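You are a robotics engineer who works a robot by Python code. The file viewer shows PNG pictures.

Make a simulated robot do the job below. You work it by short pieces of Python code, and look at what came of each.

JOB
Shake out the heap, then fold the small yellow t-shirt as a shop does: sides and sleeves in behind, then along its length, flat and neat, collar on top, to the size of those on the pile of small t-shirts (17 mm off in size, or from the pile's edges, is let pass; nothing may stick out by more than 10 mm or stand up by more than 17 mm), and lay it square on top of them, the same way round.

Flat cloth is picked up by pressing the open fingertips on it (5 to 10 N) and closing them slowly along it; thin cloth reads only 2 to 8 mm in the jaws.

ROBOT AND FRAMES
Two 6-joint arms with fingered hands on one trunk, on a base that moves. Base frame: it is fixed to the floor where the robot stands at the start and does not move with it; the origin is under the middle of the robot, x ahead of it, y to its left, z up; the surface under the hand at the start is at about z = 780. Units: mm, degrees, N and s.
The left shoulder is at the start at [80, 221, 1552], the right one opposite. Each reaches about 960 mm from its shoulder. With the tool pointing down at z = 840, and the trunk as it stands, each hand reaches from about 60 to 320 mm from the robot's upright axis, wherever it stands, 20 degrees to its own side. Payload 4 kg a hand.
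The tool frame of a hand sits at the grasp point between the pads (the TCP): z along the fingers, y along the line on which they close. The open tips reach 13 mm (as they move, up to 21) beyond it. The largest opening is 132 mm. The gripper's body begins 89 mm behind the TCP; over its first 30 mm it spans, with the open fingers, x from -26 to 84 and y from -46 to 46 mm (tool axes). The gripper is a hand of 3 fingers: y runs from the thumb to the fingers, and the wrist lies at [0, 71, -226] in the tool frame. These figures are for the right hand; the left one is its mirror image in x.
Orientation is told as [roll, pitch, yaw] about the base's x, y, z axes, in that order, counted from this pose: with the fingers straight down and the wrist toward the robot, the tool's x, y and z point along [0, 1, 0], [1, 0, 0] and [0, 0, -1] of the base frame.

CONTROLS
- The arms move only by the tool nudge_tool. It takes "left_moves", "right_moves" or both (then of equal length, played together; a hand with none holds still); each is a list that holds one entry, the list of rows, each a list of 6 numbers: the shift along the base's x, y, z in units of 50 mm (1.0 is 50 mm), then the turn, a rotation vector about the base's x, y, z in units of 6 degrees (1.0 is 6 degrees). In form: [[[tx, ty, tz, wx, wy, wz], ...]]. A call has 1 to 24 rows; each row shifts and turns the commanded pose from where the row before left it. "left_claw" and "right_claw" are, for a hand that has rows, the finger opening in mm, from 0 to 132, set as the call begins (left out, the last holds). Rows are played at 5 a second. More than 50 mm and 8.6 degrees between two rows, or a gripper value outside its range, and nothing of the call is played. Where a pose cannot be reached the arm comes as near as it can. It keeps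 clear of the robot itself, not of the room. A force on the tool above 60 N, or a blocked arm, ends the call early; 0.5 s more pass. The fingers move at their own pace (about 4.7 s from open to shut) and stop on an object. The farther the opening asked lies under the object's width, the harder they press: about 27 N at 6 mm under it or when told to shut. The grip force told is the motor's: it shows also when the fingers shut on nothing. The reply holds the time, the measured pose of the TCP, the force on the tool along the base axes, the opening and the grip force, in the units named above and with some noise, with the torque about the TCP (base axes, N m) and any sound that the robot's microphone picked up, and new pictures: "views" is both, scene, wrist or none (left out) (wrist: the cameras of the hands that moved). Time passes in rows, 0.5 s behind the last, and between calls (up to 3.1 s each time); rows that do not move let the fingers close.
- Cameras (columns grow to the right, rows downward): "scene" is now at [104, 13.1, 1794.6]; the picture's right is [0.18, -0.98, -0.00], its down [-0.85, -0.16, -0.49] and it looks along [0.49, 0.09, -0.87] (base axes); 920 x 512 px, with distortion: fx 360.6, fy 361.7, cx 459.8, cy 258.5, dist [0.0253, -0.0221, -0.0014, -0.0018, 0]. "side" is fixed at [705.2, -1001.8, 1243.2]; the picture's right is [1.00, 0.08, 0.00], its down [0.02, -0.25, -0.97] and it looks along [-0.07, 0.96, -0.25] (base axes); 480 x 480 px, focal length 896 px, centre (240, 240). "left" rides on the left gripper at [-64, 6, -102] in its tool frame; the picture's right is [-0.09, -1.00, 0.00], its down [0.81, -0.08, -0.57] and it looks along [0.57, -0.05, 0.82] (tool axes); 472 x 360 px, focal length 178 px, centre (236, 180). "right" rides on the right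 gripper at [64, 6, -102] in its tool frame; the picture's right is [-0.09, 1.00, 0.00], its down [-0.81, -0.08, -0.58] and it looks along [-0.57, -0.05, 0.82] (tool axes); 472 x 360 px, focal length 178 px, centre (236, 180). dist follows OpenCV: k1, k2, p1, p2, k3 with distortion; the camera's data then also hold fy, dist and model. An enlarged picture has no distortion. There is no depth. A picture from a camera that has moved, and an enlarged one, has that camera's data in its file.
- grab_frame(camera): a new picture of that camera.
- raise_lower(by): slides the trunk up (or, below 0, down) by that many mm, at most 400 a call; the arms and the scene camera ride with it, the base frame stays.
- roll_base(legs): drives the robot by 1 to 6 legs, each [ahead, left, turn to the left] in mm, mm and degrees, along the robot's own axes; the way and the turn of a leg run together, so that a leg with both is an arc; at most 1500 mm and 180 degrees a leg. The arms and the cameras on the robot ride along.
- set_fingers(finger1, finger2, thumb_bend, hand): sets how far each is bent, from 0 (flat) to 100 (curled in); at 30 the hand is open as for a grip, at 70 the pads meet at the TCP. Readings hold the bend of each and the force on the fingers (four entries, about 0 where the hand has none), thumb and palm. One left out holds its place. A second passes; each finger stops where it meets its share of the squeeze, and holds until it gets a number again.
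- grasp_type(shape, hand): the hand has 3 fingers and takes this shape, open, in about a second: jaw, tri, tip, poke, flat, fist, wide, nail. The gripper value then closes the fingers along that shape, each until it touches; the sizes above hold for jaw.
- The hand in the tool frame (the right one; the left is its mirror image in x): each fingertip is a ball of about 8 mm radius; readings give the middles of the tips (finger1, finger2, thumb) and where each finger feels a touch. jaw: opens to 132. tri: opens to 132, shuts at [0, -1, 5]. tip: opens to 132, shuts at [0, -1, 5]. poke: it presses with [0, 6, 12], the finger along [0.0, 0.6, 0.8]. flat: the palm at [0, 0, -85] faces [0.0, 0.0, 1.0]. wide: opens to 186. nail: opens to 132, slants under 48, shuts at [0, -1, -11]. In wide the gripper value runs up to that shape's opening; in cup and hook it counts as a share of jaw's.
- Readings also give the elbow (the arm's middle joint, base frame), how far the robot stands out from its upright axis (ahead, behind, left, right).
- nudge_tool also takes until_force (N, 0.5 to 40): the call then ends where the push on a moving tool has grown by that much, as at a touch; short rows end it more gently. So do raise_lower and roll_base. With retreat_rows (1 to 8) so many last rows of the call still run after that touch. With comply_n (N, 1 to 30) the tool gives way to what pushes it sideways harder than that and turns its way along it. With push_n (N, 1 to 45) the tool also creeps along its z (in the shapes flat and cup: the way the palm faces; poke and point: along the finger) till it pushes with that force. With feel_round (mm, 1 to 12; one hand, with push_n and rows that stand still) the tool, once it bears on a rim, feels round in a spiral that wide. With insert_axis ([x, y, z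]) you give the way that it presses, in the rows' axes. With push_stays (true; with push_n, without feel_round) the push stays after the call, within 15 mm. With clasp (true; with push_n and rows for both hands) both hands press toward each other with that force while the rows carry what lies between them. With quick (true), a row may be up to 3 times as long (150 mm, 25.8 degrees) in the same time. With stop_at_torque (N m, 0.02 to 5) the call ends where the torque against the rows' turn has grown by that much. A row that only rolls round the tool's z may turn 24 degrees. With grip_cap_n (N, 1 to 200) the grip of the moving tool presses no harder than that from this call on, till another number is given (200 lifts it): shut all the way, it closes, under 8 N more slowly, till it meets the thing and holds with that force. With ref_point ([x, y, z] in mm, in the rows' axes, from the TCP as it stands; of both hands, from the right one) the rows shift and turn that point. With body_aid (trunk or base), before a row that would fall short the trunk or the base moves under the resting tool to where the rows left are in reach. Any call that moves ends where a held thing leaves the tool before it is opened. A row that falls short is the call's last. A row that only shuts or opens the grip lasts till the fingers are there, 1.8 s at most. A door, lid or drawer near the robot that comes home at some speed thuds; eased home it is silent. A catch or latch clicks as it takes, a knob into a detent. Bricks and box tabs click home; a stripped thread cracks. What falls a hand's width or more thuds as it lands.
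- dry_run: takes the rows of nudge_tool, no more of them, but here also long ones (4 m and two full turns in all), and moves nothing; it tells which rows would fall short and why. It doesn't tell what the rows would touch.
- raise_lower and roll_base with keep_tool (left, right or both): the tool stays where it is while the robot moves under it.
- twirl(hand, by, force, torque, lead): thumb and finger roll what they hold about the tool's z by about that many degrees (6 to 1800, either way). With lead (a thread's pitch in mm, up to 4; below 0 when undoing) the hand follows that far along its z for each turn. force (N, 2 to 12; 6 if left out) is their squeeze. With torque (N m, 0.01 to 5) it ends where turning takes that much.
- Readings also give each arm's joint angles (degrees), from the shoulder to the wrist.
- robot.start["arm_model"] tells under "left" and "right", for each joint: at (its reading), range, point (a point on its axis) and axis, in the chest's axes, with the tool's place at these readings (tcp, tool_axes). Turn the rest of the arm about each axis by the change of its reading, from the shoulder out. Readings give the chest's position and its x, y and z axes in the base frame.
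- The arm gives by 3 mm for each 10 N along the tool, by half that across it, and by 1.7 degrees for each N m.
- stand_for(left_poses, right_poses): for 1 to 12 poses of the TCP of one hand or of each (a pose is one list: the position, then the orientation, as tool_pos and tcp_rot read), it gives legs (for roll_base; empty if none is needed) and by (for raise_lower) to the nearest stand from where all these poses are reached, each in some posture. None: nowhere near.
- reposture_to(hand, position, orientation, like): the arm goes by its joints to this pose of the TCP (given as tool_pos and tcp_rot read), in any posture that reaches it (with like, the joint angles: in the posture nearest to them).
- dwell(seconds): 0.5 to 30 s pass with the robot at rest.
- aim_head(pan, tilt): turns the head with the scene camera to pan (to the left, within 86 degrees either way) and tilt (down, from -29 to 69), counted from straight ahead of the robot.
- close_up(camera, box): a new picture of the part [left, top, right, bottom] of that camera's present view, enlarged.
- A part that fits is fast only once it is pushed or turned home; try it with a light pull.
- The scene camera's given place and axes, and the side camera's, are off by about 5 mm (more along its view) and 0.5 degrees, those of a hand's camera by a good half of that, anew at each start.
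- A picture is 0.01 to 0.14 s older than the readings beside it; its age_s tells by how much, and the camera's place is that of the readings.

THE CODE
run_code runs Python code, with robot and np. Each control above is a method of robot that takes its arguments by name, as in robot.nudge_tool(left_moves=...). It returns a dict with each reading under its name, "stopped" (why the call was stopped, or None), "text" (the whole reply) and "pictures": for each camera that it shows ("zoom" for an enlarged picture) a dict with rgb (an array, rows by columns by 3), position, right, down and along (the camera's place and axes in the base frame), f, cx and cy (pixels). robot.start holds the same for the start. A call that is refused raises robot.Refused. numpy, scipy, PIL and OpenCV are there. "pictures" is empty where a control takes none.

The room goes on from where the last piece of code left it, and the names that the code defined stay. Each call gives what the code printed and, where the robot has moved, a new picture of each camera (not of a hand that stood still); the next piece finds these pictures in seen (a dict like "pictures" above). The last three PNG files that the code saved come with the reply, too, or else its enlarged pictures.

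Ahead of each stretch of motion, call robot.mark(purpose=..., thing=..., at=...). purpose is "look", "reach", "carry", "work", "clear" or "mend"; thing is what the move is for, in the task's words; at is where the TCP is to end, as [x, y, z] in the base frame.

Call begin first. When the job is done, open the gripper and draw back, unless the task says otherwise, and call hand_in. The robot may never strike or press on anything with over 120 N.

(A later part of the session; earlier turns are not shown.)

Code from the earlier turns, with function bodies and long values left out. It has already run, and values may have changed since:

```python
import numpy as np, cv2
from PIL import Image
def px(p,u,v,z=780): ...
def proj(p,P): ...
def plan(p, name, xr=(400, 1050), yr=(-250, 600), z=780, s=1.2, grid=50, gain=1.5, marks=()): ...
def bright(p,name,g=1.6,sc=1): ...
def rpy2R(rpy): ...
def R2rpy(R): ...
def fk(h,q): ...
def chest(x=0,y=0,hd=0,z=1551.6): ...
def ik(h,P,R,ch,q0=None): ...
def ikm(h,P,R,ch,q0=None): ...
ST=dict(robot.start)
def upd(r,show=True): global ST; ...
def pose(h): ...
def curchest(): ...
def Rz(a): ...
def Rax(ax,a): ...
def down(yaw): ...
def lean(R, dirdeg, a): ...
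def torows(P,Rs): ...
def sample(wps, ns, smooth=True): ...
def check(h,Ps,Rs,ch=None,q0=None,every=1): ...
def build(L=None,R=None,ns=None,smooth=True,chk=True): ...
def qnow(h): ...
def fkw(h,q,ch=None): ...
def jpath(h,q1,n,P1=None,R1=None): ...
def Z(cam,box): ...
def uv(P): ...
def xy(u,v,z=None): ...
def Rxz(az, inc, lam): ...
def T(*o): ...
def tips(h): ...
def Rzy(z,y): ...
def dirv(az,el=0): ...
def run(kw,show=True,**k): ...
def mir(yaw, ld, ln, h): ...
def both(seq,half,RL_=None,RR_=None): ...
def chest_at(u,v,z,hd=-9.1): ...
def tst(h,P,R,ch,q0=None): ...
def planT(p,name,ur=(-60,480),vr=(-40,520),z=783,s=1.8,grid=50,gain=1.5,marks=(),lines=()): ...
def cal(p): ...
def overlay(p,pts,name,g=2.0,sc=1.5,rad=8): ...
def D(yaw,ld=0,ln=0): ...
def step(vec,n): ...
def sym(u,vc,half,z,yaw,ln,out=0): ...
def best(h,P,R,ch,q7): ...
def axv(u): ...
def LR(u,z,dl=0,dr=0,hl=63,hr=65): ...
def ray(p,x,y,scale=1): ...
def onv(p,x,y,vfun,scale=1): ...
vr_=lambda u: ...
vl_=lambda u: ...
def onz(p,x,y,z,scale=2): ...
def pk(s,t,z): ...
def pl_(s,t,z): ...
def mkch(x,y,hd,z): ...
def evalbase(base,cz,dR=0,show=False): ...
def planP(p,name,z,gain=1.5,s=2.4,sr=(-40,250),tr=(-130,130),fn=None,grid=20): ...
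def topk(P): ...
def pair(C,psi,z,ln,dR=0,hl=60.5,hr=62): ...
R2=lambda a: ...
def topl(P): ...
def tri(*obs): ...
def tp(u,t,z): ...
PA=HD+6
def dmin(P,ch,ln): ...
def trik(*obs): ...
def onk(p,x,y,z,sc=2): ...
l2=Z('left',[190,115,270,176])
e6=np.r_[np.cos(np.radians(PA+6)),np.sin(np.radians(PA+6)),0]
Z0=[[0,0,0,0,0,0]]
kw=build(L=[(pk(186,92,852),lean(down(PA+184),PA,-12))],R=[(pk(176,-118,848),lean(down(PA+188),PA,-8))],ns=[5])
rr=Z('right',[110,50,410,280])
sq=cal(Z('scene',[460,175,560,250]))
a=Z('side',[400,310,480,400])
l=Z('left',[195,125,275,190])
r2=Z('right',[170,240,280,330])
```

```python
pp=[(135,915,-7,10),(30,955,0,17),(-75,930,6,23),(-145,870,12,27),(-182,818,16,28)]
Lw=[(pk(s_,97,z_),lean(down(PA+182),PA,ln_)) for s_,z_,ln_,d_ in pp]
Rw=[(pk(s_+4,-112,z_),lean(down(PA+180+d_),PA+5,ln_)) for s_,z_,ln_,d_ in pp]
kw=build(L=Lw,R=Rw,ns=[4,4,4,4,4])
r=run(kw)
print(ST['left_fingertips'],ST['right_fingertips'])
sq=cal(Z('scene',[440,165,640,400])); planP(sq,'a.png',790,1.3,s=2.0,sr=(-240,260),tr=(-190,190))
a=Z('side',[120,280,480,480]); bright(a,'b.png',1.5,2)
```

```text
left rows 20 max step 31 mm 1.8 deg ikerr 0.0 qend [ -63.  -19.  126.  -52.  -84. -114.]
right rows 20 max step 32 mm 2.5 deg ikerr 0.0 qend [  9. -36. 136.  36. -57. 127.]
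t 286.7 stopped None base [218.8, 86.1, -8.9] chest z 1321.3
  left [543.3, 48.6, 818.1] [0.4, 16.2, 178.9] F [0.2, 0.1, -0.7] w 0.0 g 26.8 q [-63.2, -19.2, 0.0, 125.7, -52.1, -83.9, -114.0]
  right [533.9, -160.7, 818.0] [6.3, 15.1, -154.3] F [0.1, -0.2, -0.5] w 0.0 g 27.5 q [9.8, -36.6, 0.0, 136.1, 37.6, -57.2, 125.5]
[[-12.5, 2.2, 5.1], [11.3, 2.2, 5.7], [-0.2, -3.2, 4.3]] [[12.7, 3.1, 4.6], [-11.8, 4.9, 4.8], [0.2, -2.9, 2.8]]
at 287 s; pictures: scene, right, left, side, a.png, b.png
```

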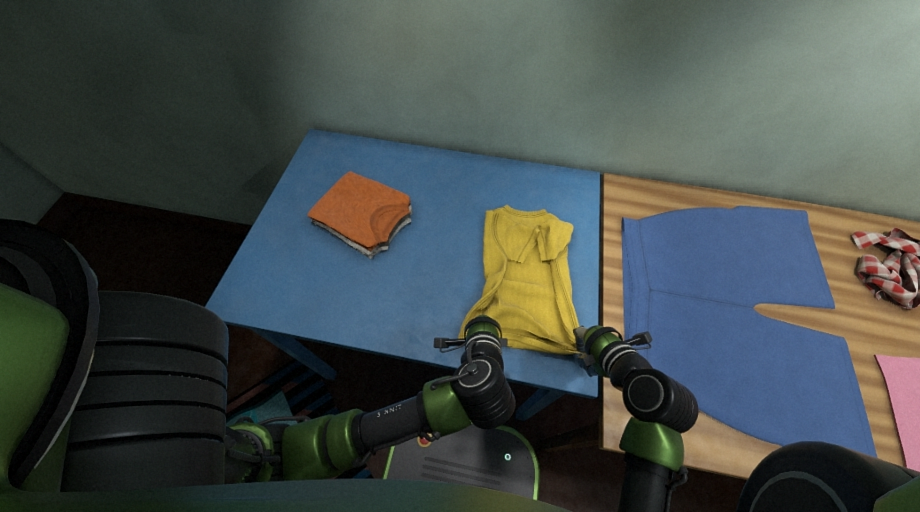

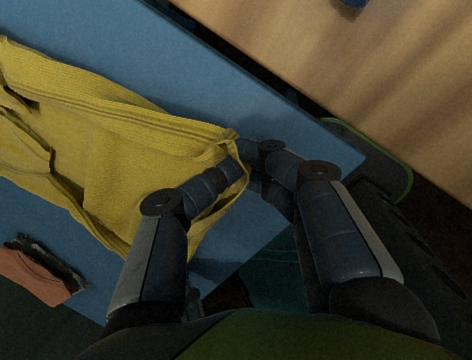

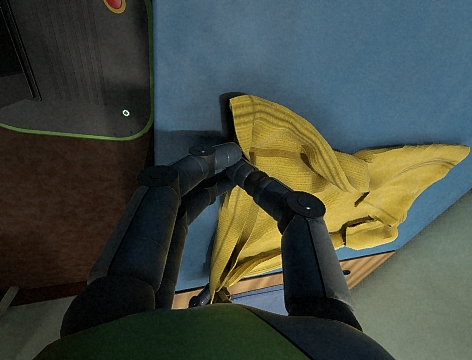

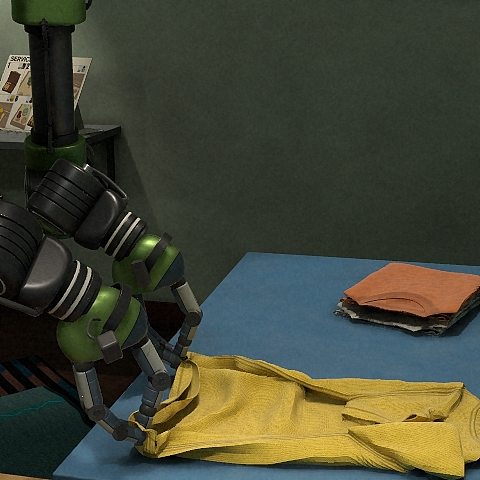

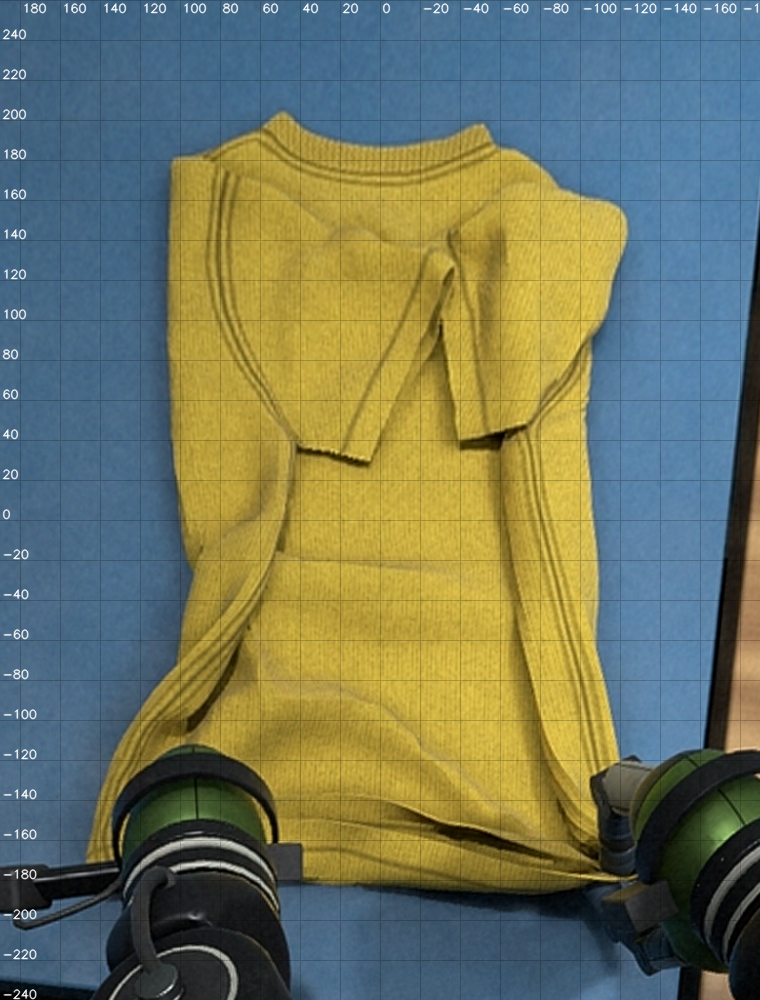

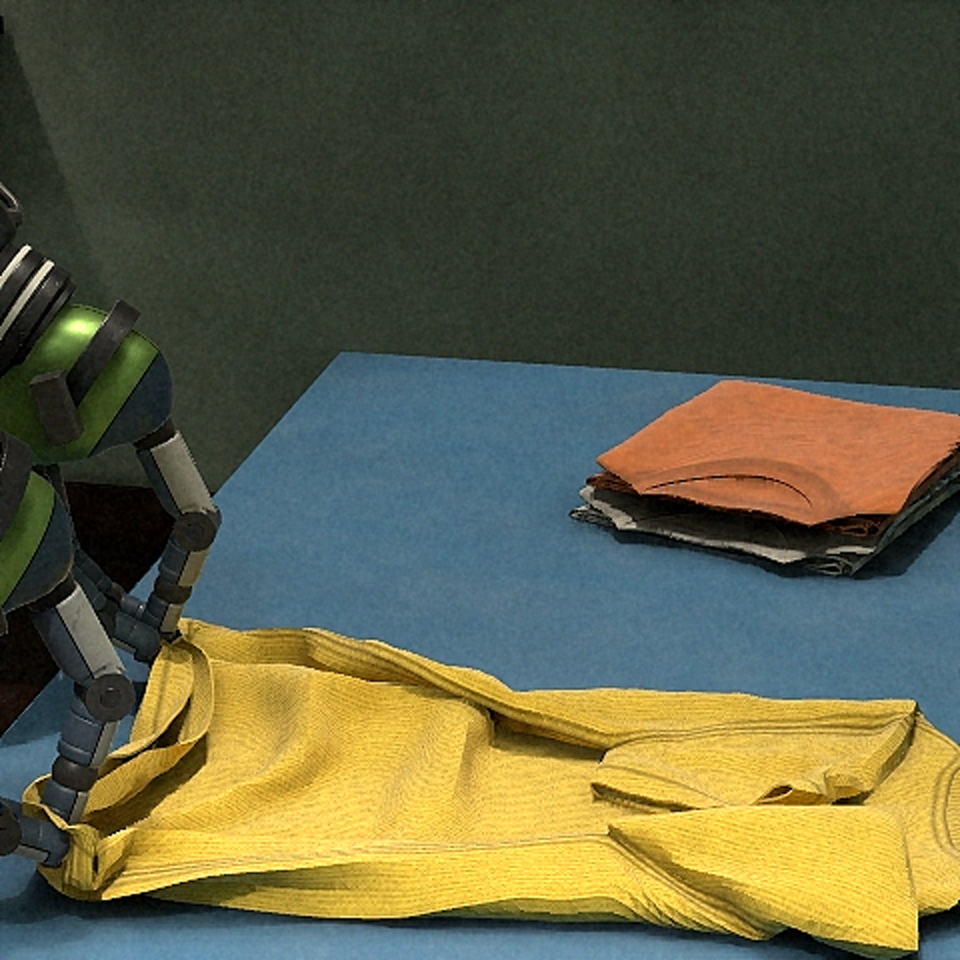

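```python
robot.mark(purpose='mend',thing='draw the yellow t-shirt straight',at=[float(x) for x in pk(-208,120,808)])
Lw=[(pk(-196,110,822),lean(down(PA+179),PA,19)),(pk(-207,120,808),lean(down(PA+177),PA,22))]
Rw=[(pk(-194,-100,822),lean(down(PA+180+14),PA,19)),(pk(-210,-92,808),lean(down(PA+180+8),PA,22))]
kw=build(L=Lw,R=Rw,ns=[3,3])
print(robot.dry_run(**kw)['text'])
```

```text
left rows 6 max step 8 mm 1.4 deg ikerr 0.0 qend [ -71.  -26.  126.  -59.  -81. -108.]
right rows 6 max step 9 mm 4.8 deg ikerr 2.2 qend [-10. -47. 135.   4. -27. 172.]
every row is in reach
left fingertips at the last pose, as now bent (base frame): [[519.0, 85.0, 802.0], [517.0, 61.0, 801.0], [523.0, 72.0, 805.0]]
right fingertips at the last pose, as now bent (base frame): [[503.0, -151.0, 803.0], [499.0, -127.0, 801.0], [507.0, -138.0, 806.0]]
at 287 s; pictures: scene, side
```

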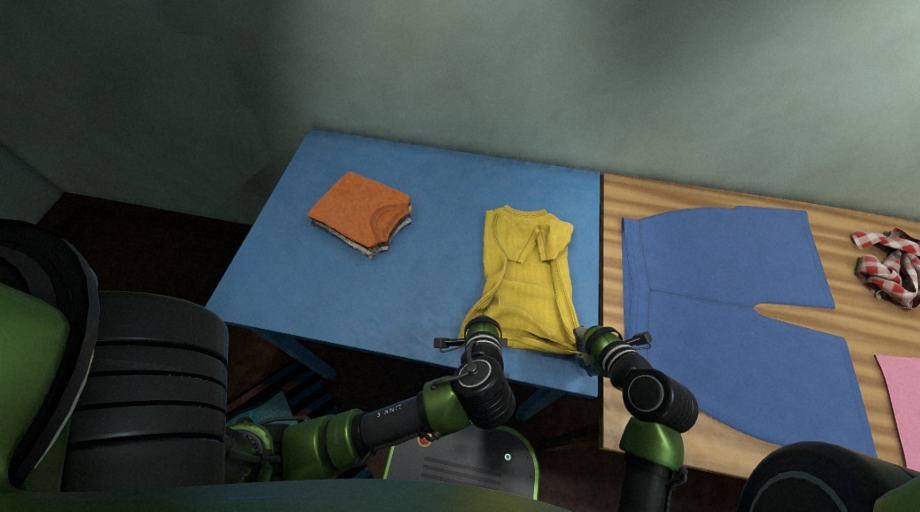

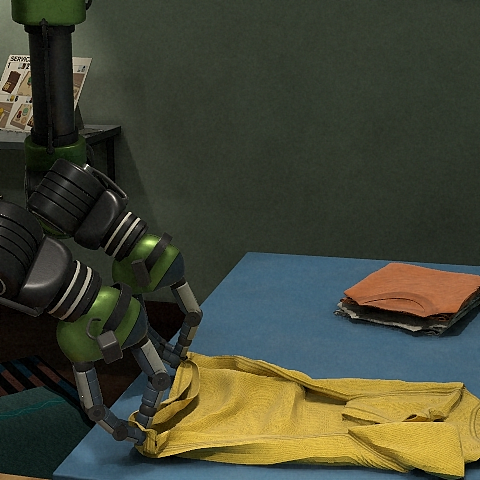

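```python
Lw=[(pk(-196,110,822),lean(down(PA+179),PA,16)),(pk(-207,120,809),lean(down(PA+177),PA,17))]
Rw=[(pk(-194,-100,822),lean(down(PA+180+21),PA,16)),(pk(-210,-92,809),lean(down(PA+180+15),PA,17))]
kw=build(L=Lw,R=Rw,ns=[3,3])
r=run(kw)
sq=cal(Z('scene',[440,165,640,400])); planP(sq,'a.png',790,1.3,s=2.0,sr=(-260,240),tr=(-190,190))
a=Z('side',[80,300,300,480]); bright(a,'b.png',1.5,2)
l=robot.grab_frame(camera='left')['pictures']['left']; rr=robot.grab_frame(camera='right')['pictures']['right']
Image.fromarray(np.hstack([np.clip(l['rgb']*1.3,0,255).astype(np.uint8),np.clip(rr['rgb']*1.8,0,255).astype(np.uint8)])).resize((1416,540),Image.LANCZOS).save('c.png')
```

```text
left rows 6 max step 8 mm 1.0 deg ikerr 0.0 qend [ -66.  -26.  128.  -53.  -81. -113.]
right rows 6 max step 9 mm 2.4 deg ikerr 0.0 qend [ -6. -44. 137.  15. -38. 157.]
t 288.4 stopped None base [218.8, 86.1, -8.9] chest z 1321.3
  left [517.6, 72.8, 808.3] [-1.1, 16.8, 173.3] F [-0.7, 0.0, -0.2] w 0.0 g 26.5 q [-67.5, -25.7, 0.0, 128.2, -53.0, -81.3, -112.4]
  right [502.9, -138.3, 808.8] [4.7, 16.2, -167.3] F [0.1, -0.2, -0.3] w 0.0 g 26.9 q [-6.7, -45.0, 0.0, 137.3, 14.7, -37.3, 156.9]
at 289 s; pictures: scene, right, left, side, a.png, b.png, c.png
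```

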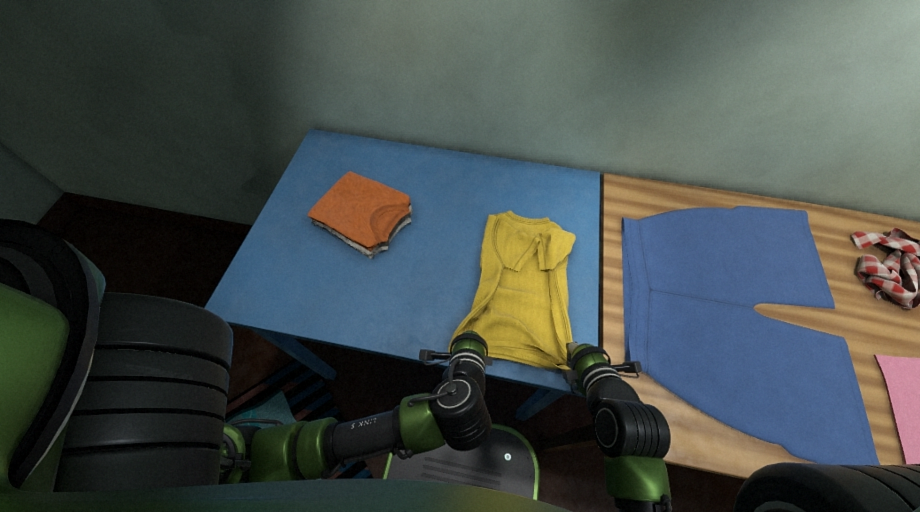

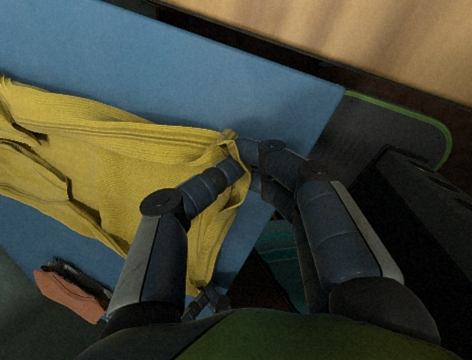

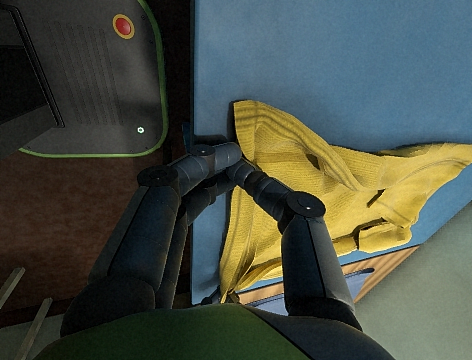

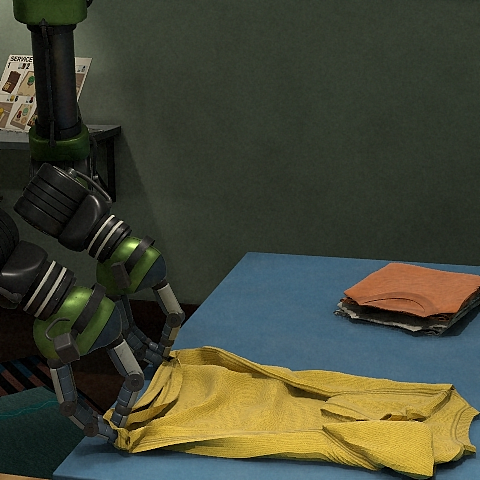

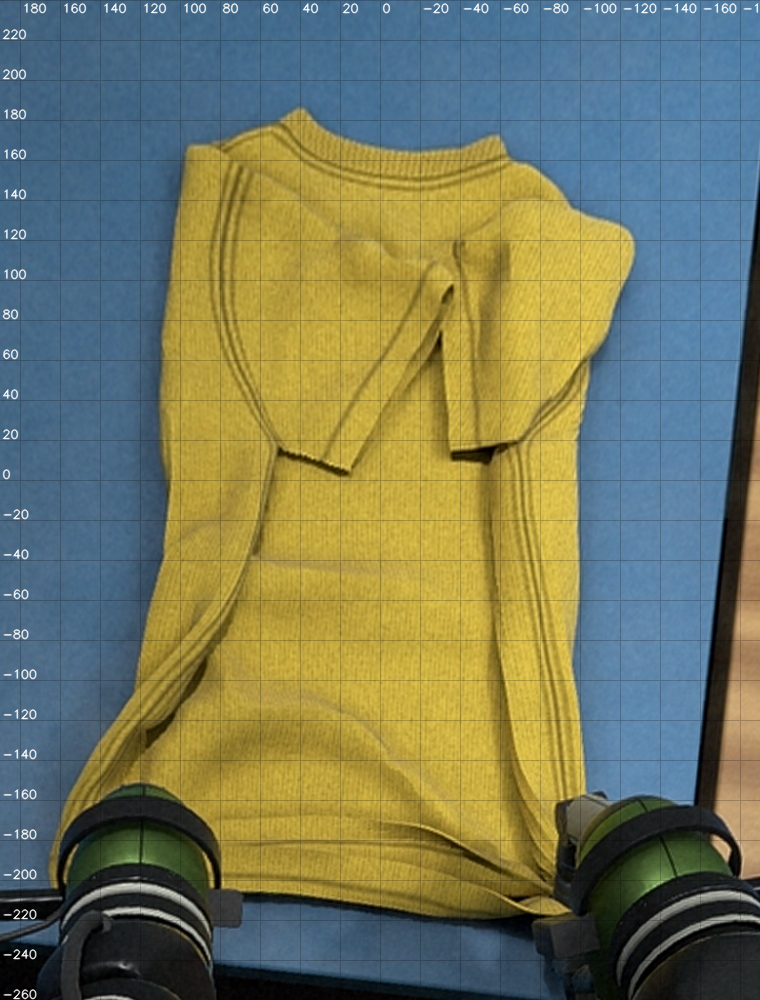

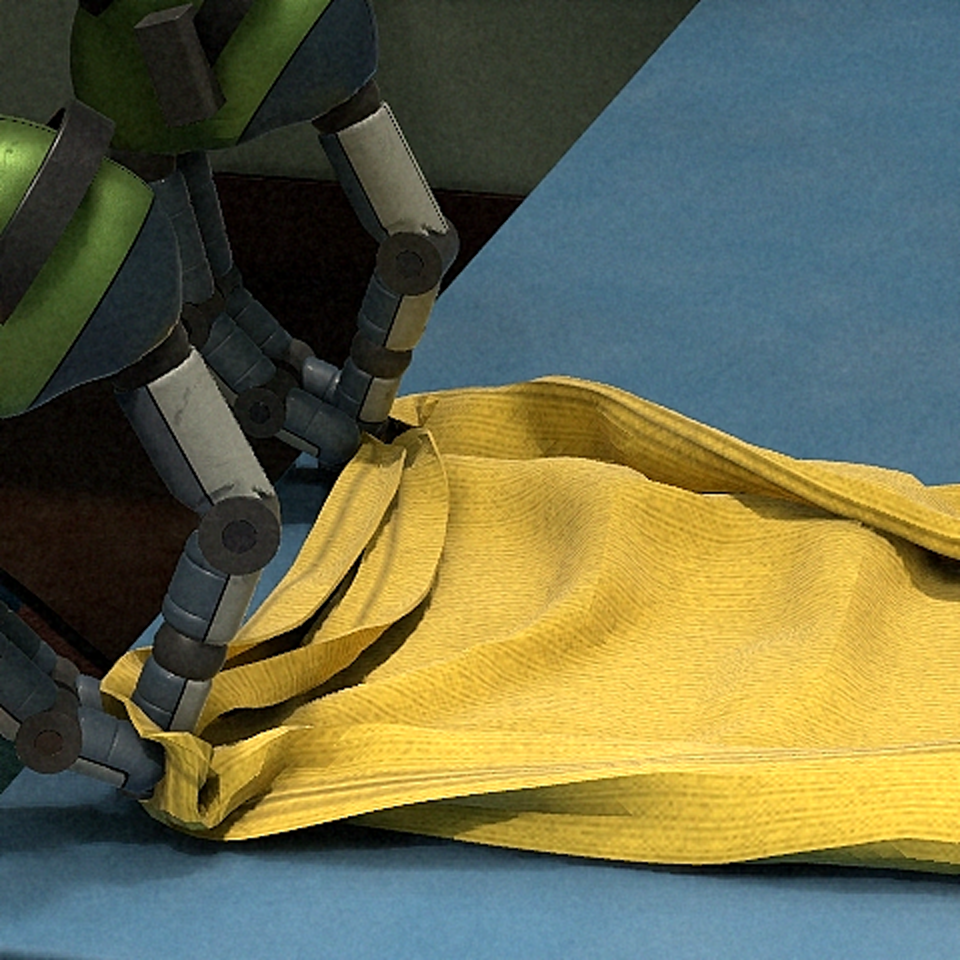

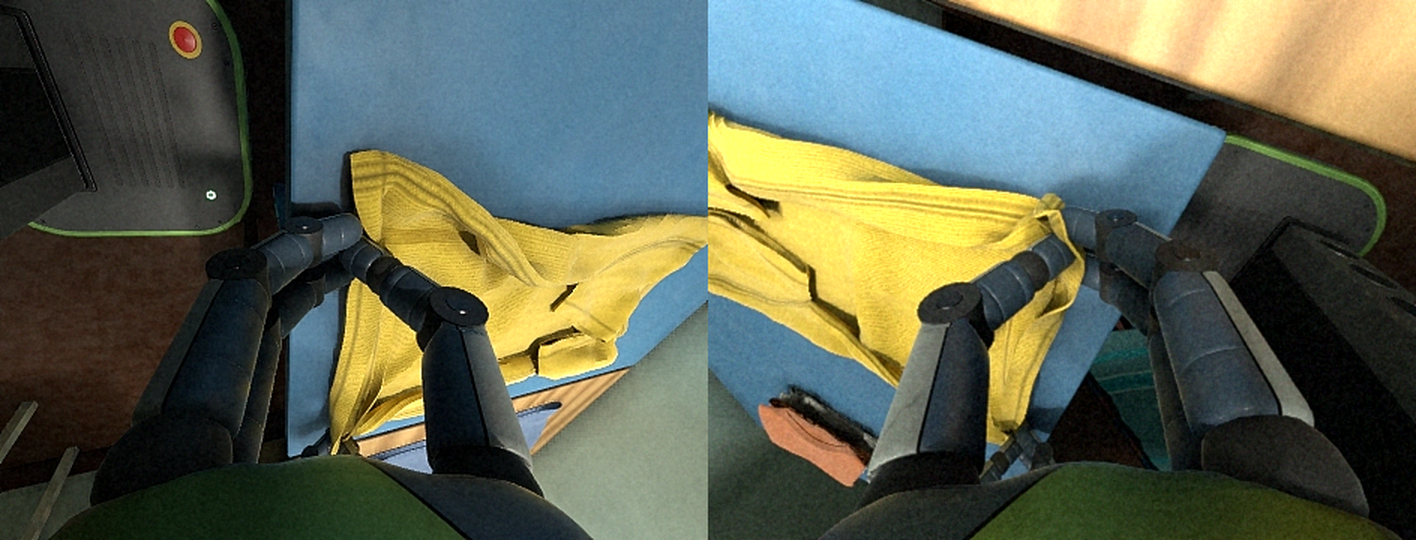

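```python
robot.mark(purpose='clear',thing='hem of the yellow t-shirt',at=[float(x) for x in pk(-250,110,850)])
Lw=[(pk(-211,120,811),lean(down(PA+177),PA,12)),(pk(-228,116,807),lean(down(PA+176),PA,4)),(pk(-256,112,803),lean(down(PA+175),PA,-3)),(pk(-250,125,850),lean(down(PA+172),PA,-3))]
Rw=[(pk(-214,-92,811),lean(down(PA+195),PA,12)),(pk(-236,-90,807),lean(down(PA+200),PA,4)),(pk(-268,-90,803),lean(down(PA+205),PA,-3)),(pk(-255,-110,850),lean(down(PA+210),PA,-3))]
kw=build(L=Lw,R=Rw,ns=[4,3,4,3])
r=run(kw,left_claw=26,right_claw=26)
sq=cal(Z('scene',[420,180,630,410])); planT(sq,'a.png',ur=(-60,460),vr=(-10,400),z=787,s=2.0,gain=1.3)
a=Z('side',[60,280,480,480]); bright(a,'b.png',1.5,2)
l=robot.grab_frame(camera='left')['pictures']['left']; rr=robot.grab_frame(camera='right')['pictures']['right']
Image.fromarray(np.hstack([np.clip(l['rgb']*1.3,0,255).astype(np.uint8),np.clip(rr['rgb']*1.8,0,255).astype(np.uint8)])).resize((1416,540),Image.LANCZOS).save('c.png')
```

```text
left rows 14 max step 24 mm 2.7 deg ikerr 0.0 qend [ -57.  -22.  139.  -29.  -92. -133.]
right rows 14 max step 25 mm 3.1 deg ikerr 0.0 qend [  7. -35. 146.  26. -83. 141.]
t 292.1 stopped None base [218.8, 86.1, -8.9] chest z 1321.3
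  left [475.4, 80.7, 850.0] [0.6, -3.0, 168.9] F [-0.8, -0.8, -1.0] w 26.7 g 0.1 q [-58.3, -22.6, 0.0, 139.1, -29.7, -92.9, -131.5]
  right [457.0, -154.1, 850.1] [-1.1, -2.5, -153.7] F [-0.8, 0.0, -0.4] w 26.7 g 0.0 q [7.4, -36.2, 0.0, 146.4, 25.3, -82.1, 140.6]
at 292 s; pictures: scene, right, left, side, a.png, b.png, c.png
```

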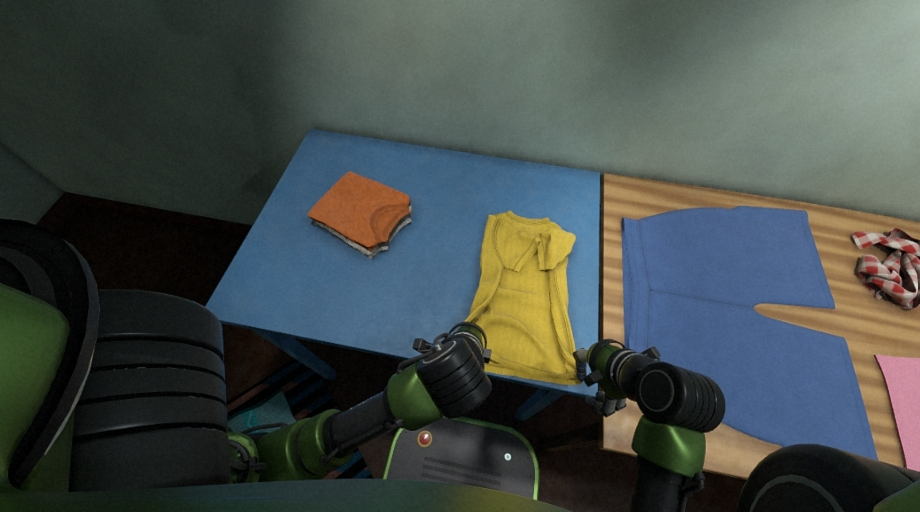

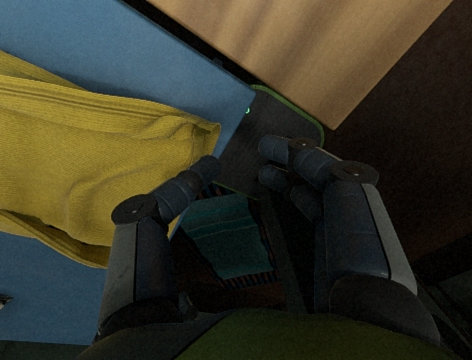

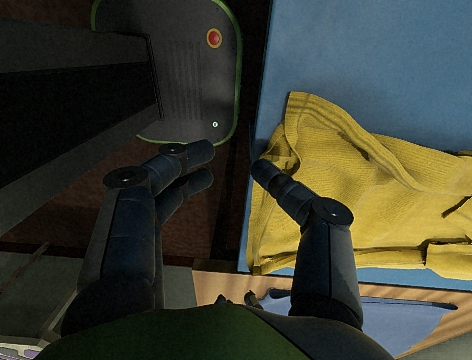

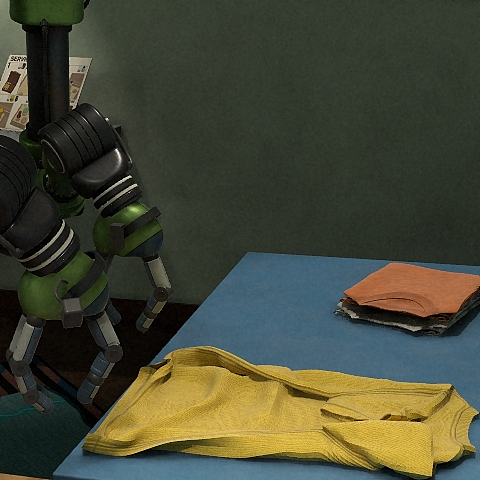

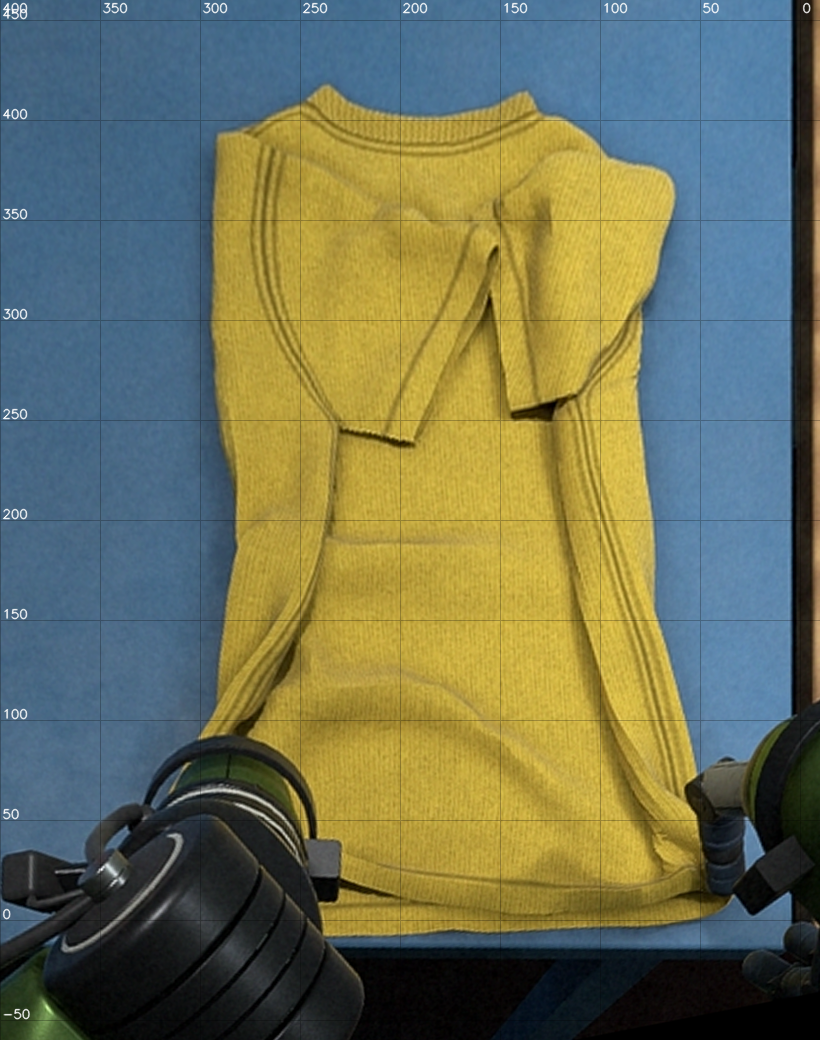

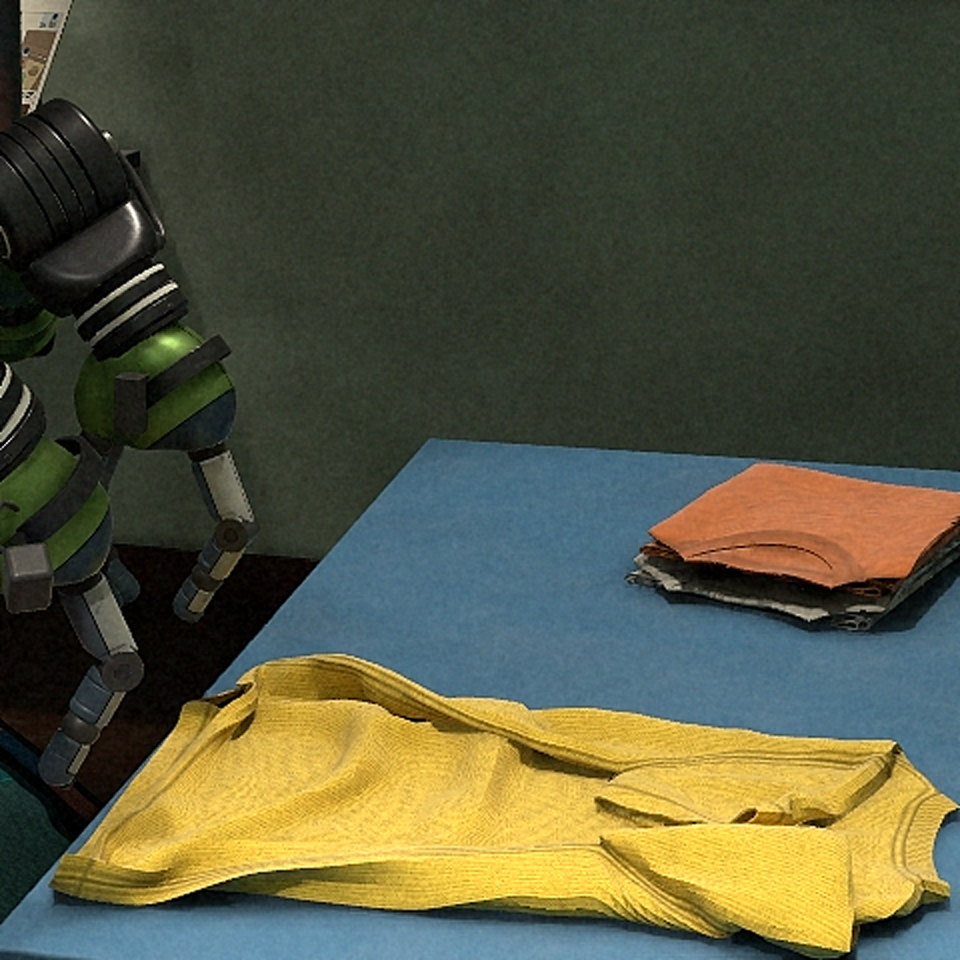

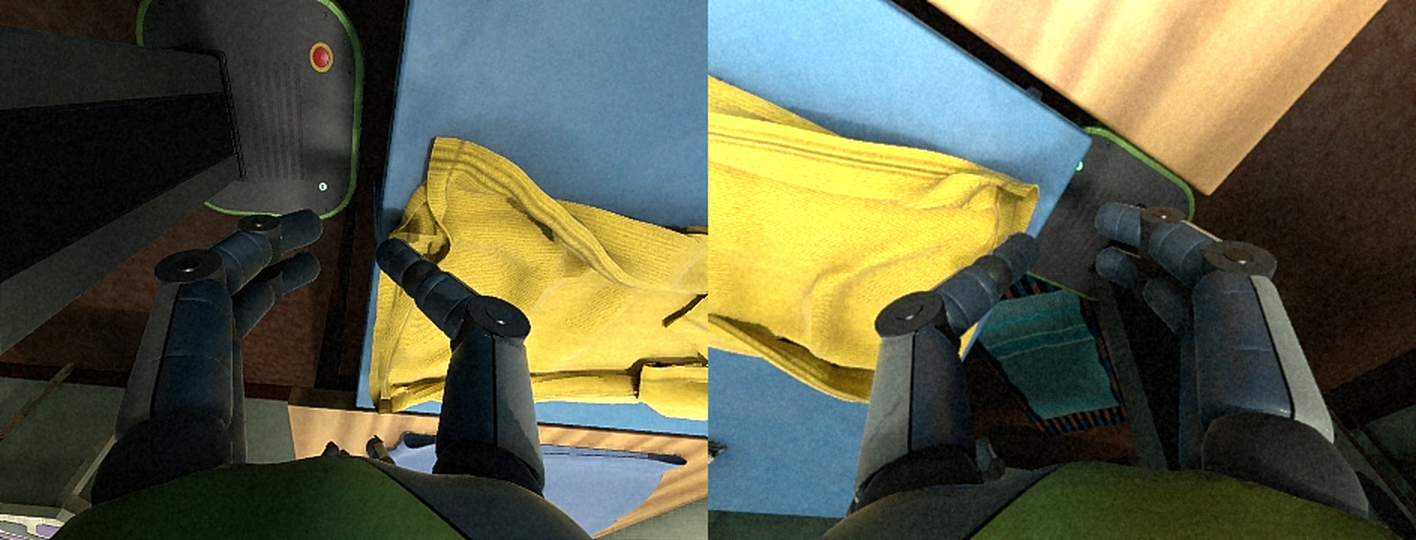

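```python
robot.mark(purpose='reach',thing='hem corners of the yellow t-shirt',at=[float(x) for x in xy(45,325,800)])
Lw=[(xy(20,310,865),D(225)),(xy(48,332,858),D(270))]
Rw=[(xy(15,52,865),D(243)),(xy(35,42,858),D(270))]
kw=build(L=Lw,R=Rw,ns=[6,6])
r=run(kw,left_claw=36,right_claw=32)
l=robot.grab_frame(camera='left')['pictures']['left']; rr=robot.grab_frame(camera='right')['pictures']['right']
bright(l,'a.png',1.3,2); bright(rr,'b.png',1.7,2)
print(uv(np.array(l['position'])),l['position'][2],uv(np.array(rr['position'])))
l2=Z('left',[110,40,370,240]); r2=Z('right',[110,40,370,240])
Image.fromarray(np.hstack([planT(l2,None,ur=(-30,150),vr=(230,380),z=790,s=4,grid=10,gain=1.3),planT(r2,None,ur=(-30,150),vr=(0,150),z=790,s=4,grid=10,gain=1.8)])).save('c.png')
```

```text
left rows 12 max step 12 mm 7.8 deg ikerr 66.7 qend [ -34.  -17.  132.  -37. -115.  -77.]
right rows 12 max step 6 mm 4.6 deg ikerr 10.5 qend [  11.  -20.  137.   44. -115.  101.]
NOT RUN: left hand would fall short: row 7, 8, 9, 10, 11, 12 (row 7: joint 5 at its end (1 is at the shoulder); short by 5.0 mm and 7.0 degrees; the last pose is in reach with the trunk moved by 200.0 mm; with body_aid the robot looks for a place from which the rows are in reach)
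right hand would fall short: row 12 (row 12: joint 5 at its end (1 is at the shoulder); short by 5.0 mm and 4.0 degrees; the last pose is in reach with the trunk moved by 50.0 mm; with body_aid the robot looks for a place from which the rows are in reach)
left fingertips at the last pose, as now bent (base frame): [[543.0, 104.0, 853.0], [567.0, 100.0, 853.0], [562.0, 146.0, 854.0]]
right fingertips at the last pose, as now bent (base frame): [[506.0, -183.0, 853.0], [483.0, -180.0, 853.0], [501.0, -139.0, 854.0]]
Traceback (most recent call last):
  File "code134", line 5, in <module>
    r=run(kw,left_claw=36,right_claw=32)
  File "code22", line 8, in run
    print('NOT RUN:',t); raise RuntimeError('unreachable')
                         ^^^^^^^^^^^^^^^^^^^^^^^^^^^^^^^^^
RuntimeError: unreachable
at 292 s; pictures: scene, side
```

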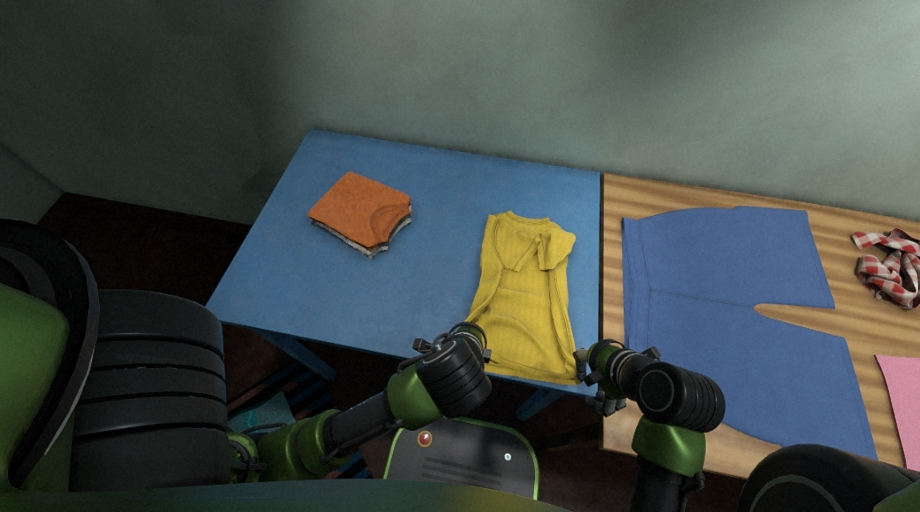

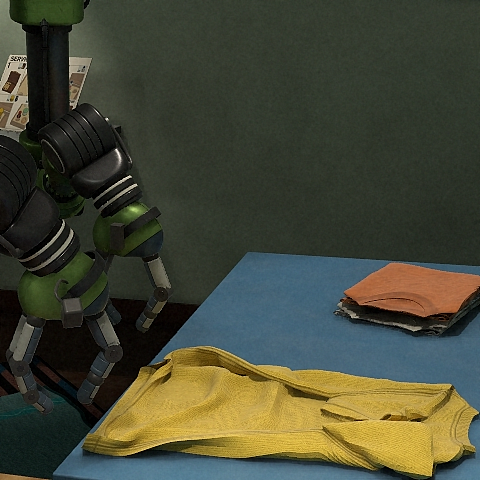

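```python
ch=curchest()
for yaw in (110,120,130,140):
    print(yaw,[tst('left',xy(u_,v_,z_),D(yaw,ld_,ln_),ch) for u_,v_,z_,ld_,ln_ in [(48,330,850,0,0),(48,320,797,0,0),(25,245,808,90,10),(25,210,808,0,0)]])
for yaw in (250,260,270):
    print(yaw,[tst('right',xy(u_,v_,z_),D(yaw,ld_,ln_),ch) for u_,v_,z_,ld_,ln_ in [(35,42,850,0,0),(35,42,797,0,0),(35,125,808,-90,10),(35,160,808,0,0)]])
print([tst('left',xy(u_,v_,z_),D(yaw),ch) for u_,v_,z_,yaw in [(300,240,803,150),(300,240,803,180),(300,240,803,270),(130,260,803,150),(130,260,803,180)]])
```

```text
110 [([-59, -38, 140, -24, -55, -172], 120.0), ([-57, -35, 131, -23, -50, -172], 112.3), ([-64, -21, 127, -19, -71, -172], 88.1), ([-62, -20, 127, -14, -63, -172], 79.6)]
120 [([-52, -33, 140, -19, -61, -172], 98.1), ([-52, -32, 131, -18, -55, -172], 90.0), ([-59, -18, 127, -16, -74, -172], 60.5), ([-58, -18, 126, -11, -67, -172], 52.4)]
130 [([-46, -29, 139, -15, -67, -172], 74.5), ([-46, -29, 131, -14, -59, -172], 66.5), ([-55, -16, 126, -15, -77, -172], 32.3), ([-53, -16, 126, -8, -69, -172], 24.5)]
140 [([-40, -26, 139, -11, -71, -172], 49.5), ([-40, -27, 131, -11, -63, -172], 41.9), ([-52, -15, 126, -13, -79, -172], 3.7), ([-50, -16, 126, -6, -71, -170], 0.0)]
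250 [([12, -22, 138, 41, -105, 113], 0.0), ([12, -25, 131, 40, -97, 106], 0.0), ([-20, -23, 132, 21, -87, 132], 0.0), ([-19, -23, 131, 30, -82, 132], 0.0)]
260 [([12, -20, 137, 44, -111, 106], 0.0), ([12, -23, 129, 41, -104, 99], 0.0), ([-18, -21, 131, 25, -93, 124], 0.0), ([-17, -21, 130, 35, -88, 123], 0.0)]
270 [([11, -20, 136, 44, -115, 100], 7.5), ([12, -21, 128, 42, -111, 93], 0.0), ([-17, -19, 130, 29, -100, 116], 0.0), ([-16, -19, 129, 38, -95, 115], 0.0)]
[([-27, 15, 90, -7, -65, -172], 41.4), ([-27, 17, 88, -18, -70, -152], 0.0), ([-30, 33, 62, -37, -114, -70], 0.0), ([-35, -8, 118, -7, -70, -172], 16.3), ([-38, -6, 116, -23, -78, -144], 0.0)]
at 292 s; pictures: none, as the robot has not moved
```

```python
robot.mark(purpose='mend',thing='smooth the hem end of the yellow t-shirt',at=[float(x) for x in xy(42,255,799)])
Lw=[(xy(62,258,845),D(178)),(xy(68,254,815),D(178)),(xy(66,254,799),D(178)),(xy(41,254,799),D(178)),(xy(40,256,822),D(178)),(xy(70,290,870),D(178))]
Rw=[(xy(15,50,856),D(232)),(xy(26,46,854),D(245)),(xy(32,43,850),D(252)),(xy(34,42,846),D(256)),(xy(35,42,844),D(258)),(xy(35,42,842),D(258))]
kw=build(L=Lw,R=Rw,ns=[4,2,2,4,2,3])
r=run(kw,right_claw=32)
l=robot.grab_frame(camera='left')['pictures']['left']; rr=robot.grab_frame(camera='right')['pictures']['right']
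bright(l,'a.png',1.3,2); bright(rr,'b.png',1.7,2)
l2=Z('left',[60,40,370,280]); r2=Z('right',[110,40,370,240])
Image.fromarray(np.hstack([planT(l2,None,ur=(-30,150),vr=(200,350),z=790,s=4,grid=10,gain=1.3),planT(r2,None,ur=(-30,150),vr=(0,150),z=790,s=4,grid=10,gain=1.8)])).save('c.png')
print(uv(np.array(l['position'])),l['position'][2],uv(np.array(rr['position'])),rr['position'][2])
```

```text
left rows 17 max step 33 mm 0.8 deg ikerr 0.0 qend [ -40.  -13.  135.  -23.  -88. -149.]
right rows 17 max step 7 mm 6.5 deg ikerr 0.0 qend [  12.  -21.  136.   43. -109.  107.]
t 296.0 stopped None base [218.8, 86.1, -8.9] chest z 1321.3
  left [573.5, 78.4, 869.9] [0.1, -0.1, 168.5] F [-1.2, -0.4, -0.8] w 26.9 g 0.2 q [-40.7, -13.4, 0.0, 135.3, -23.3, -88.5, -148.2]
  right [498.2, -161.2, 841.8] [-0.4, -0.1, -111.2] F [-0.1, -0.1, 0.2] w 32.1 g 0.1 q [12.7, -21.7, 0.0, 136.5, 42.8, -109.4, 106.4]
[ 67.1 354.8] 971.7 [97.  23.1] 943.7
at 296 s; pictures: scene, right, left, side, a.png, b.png, c.png
```

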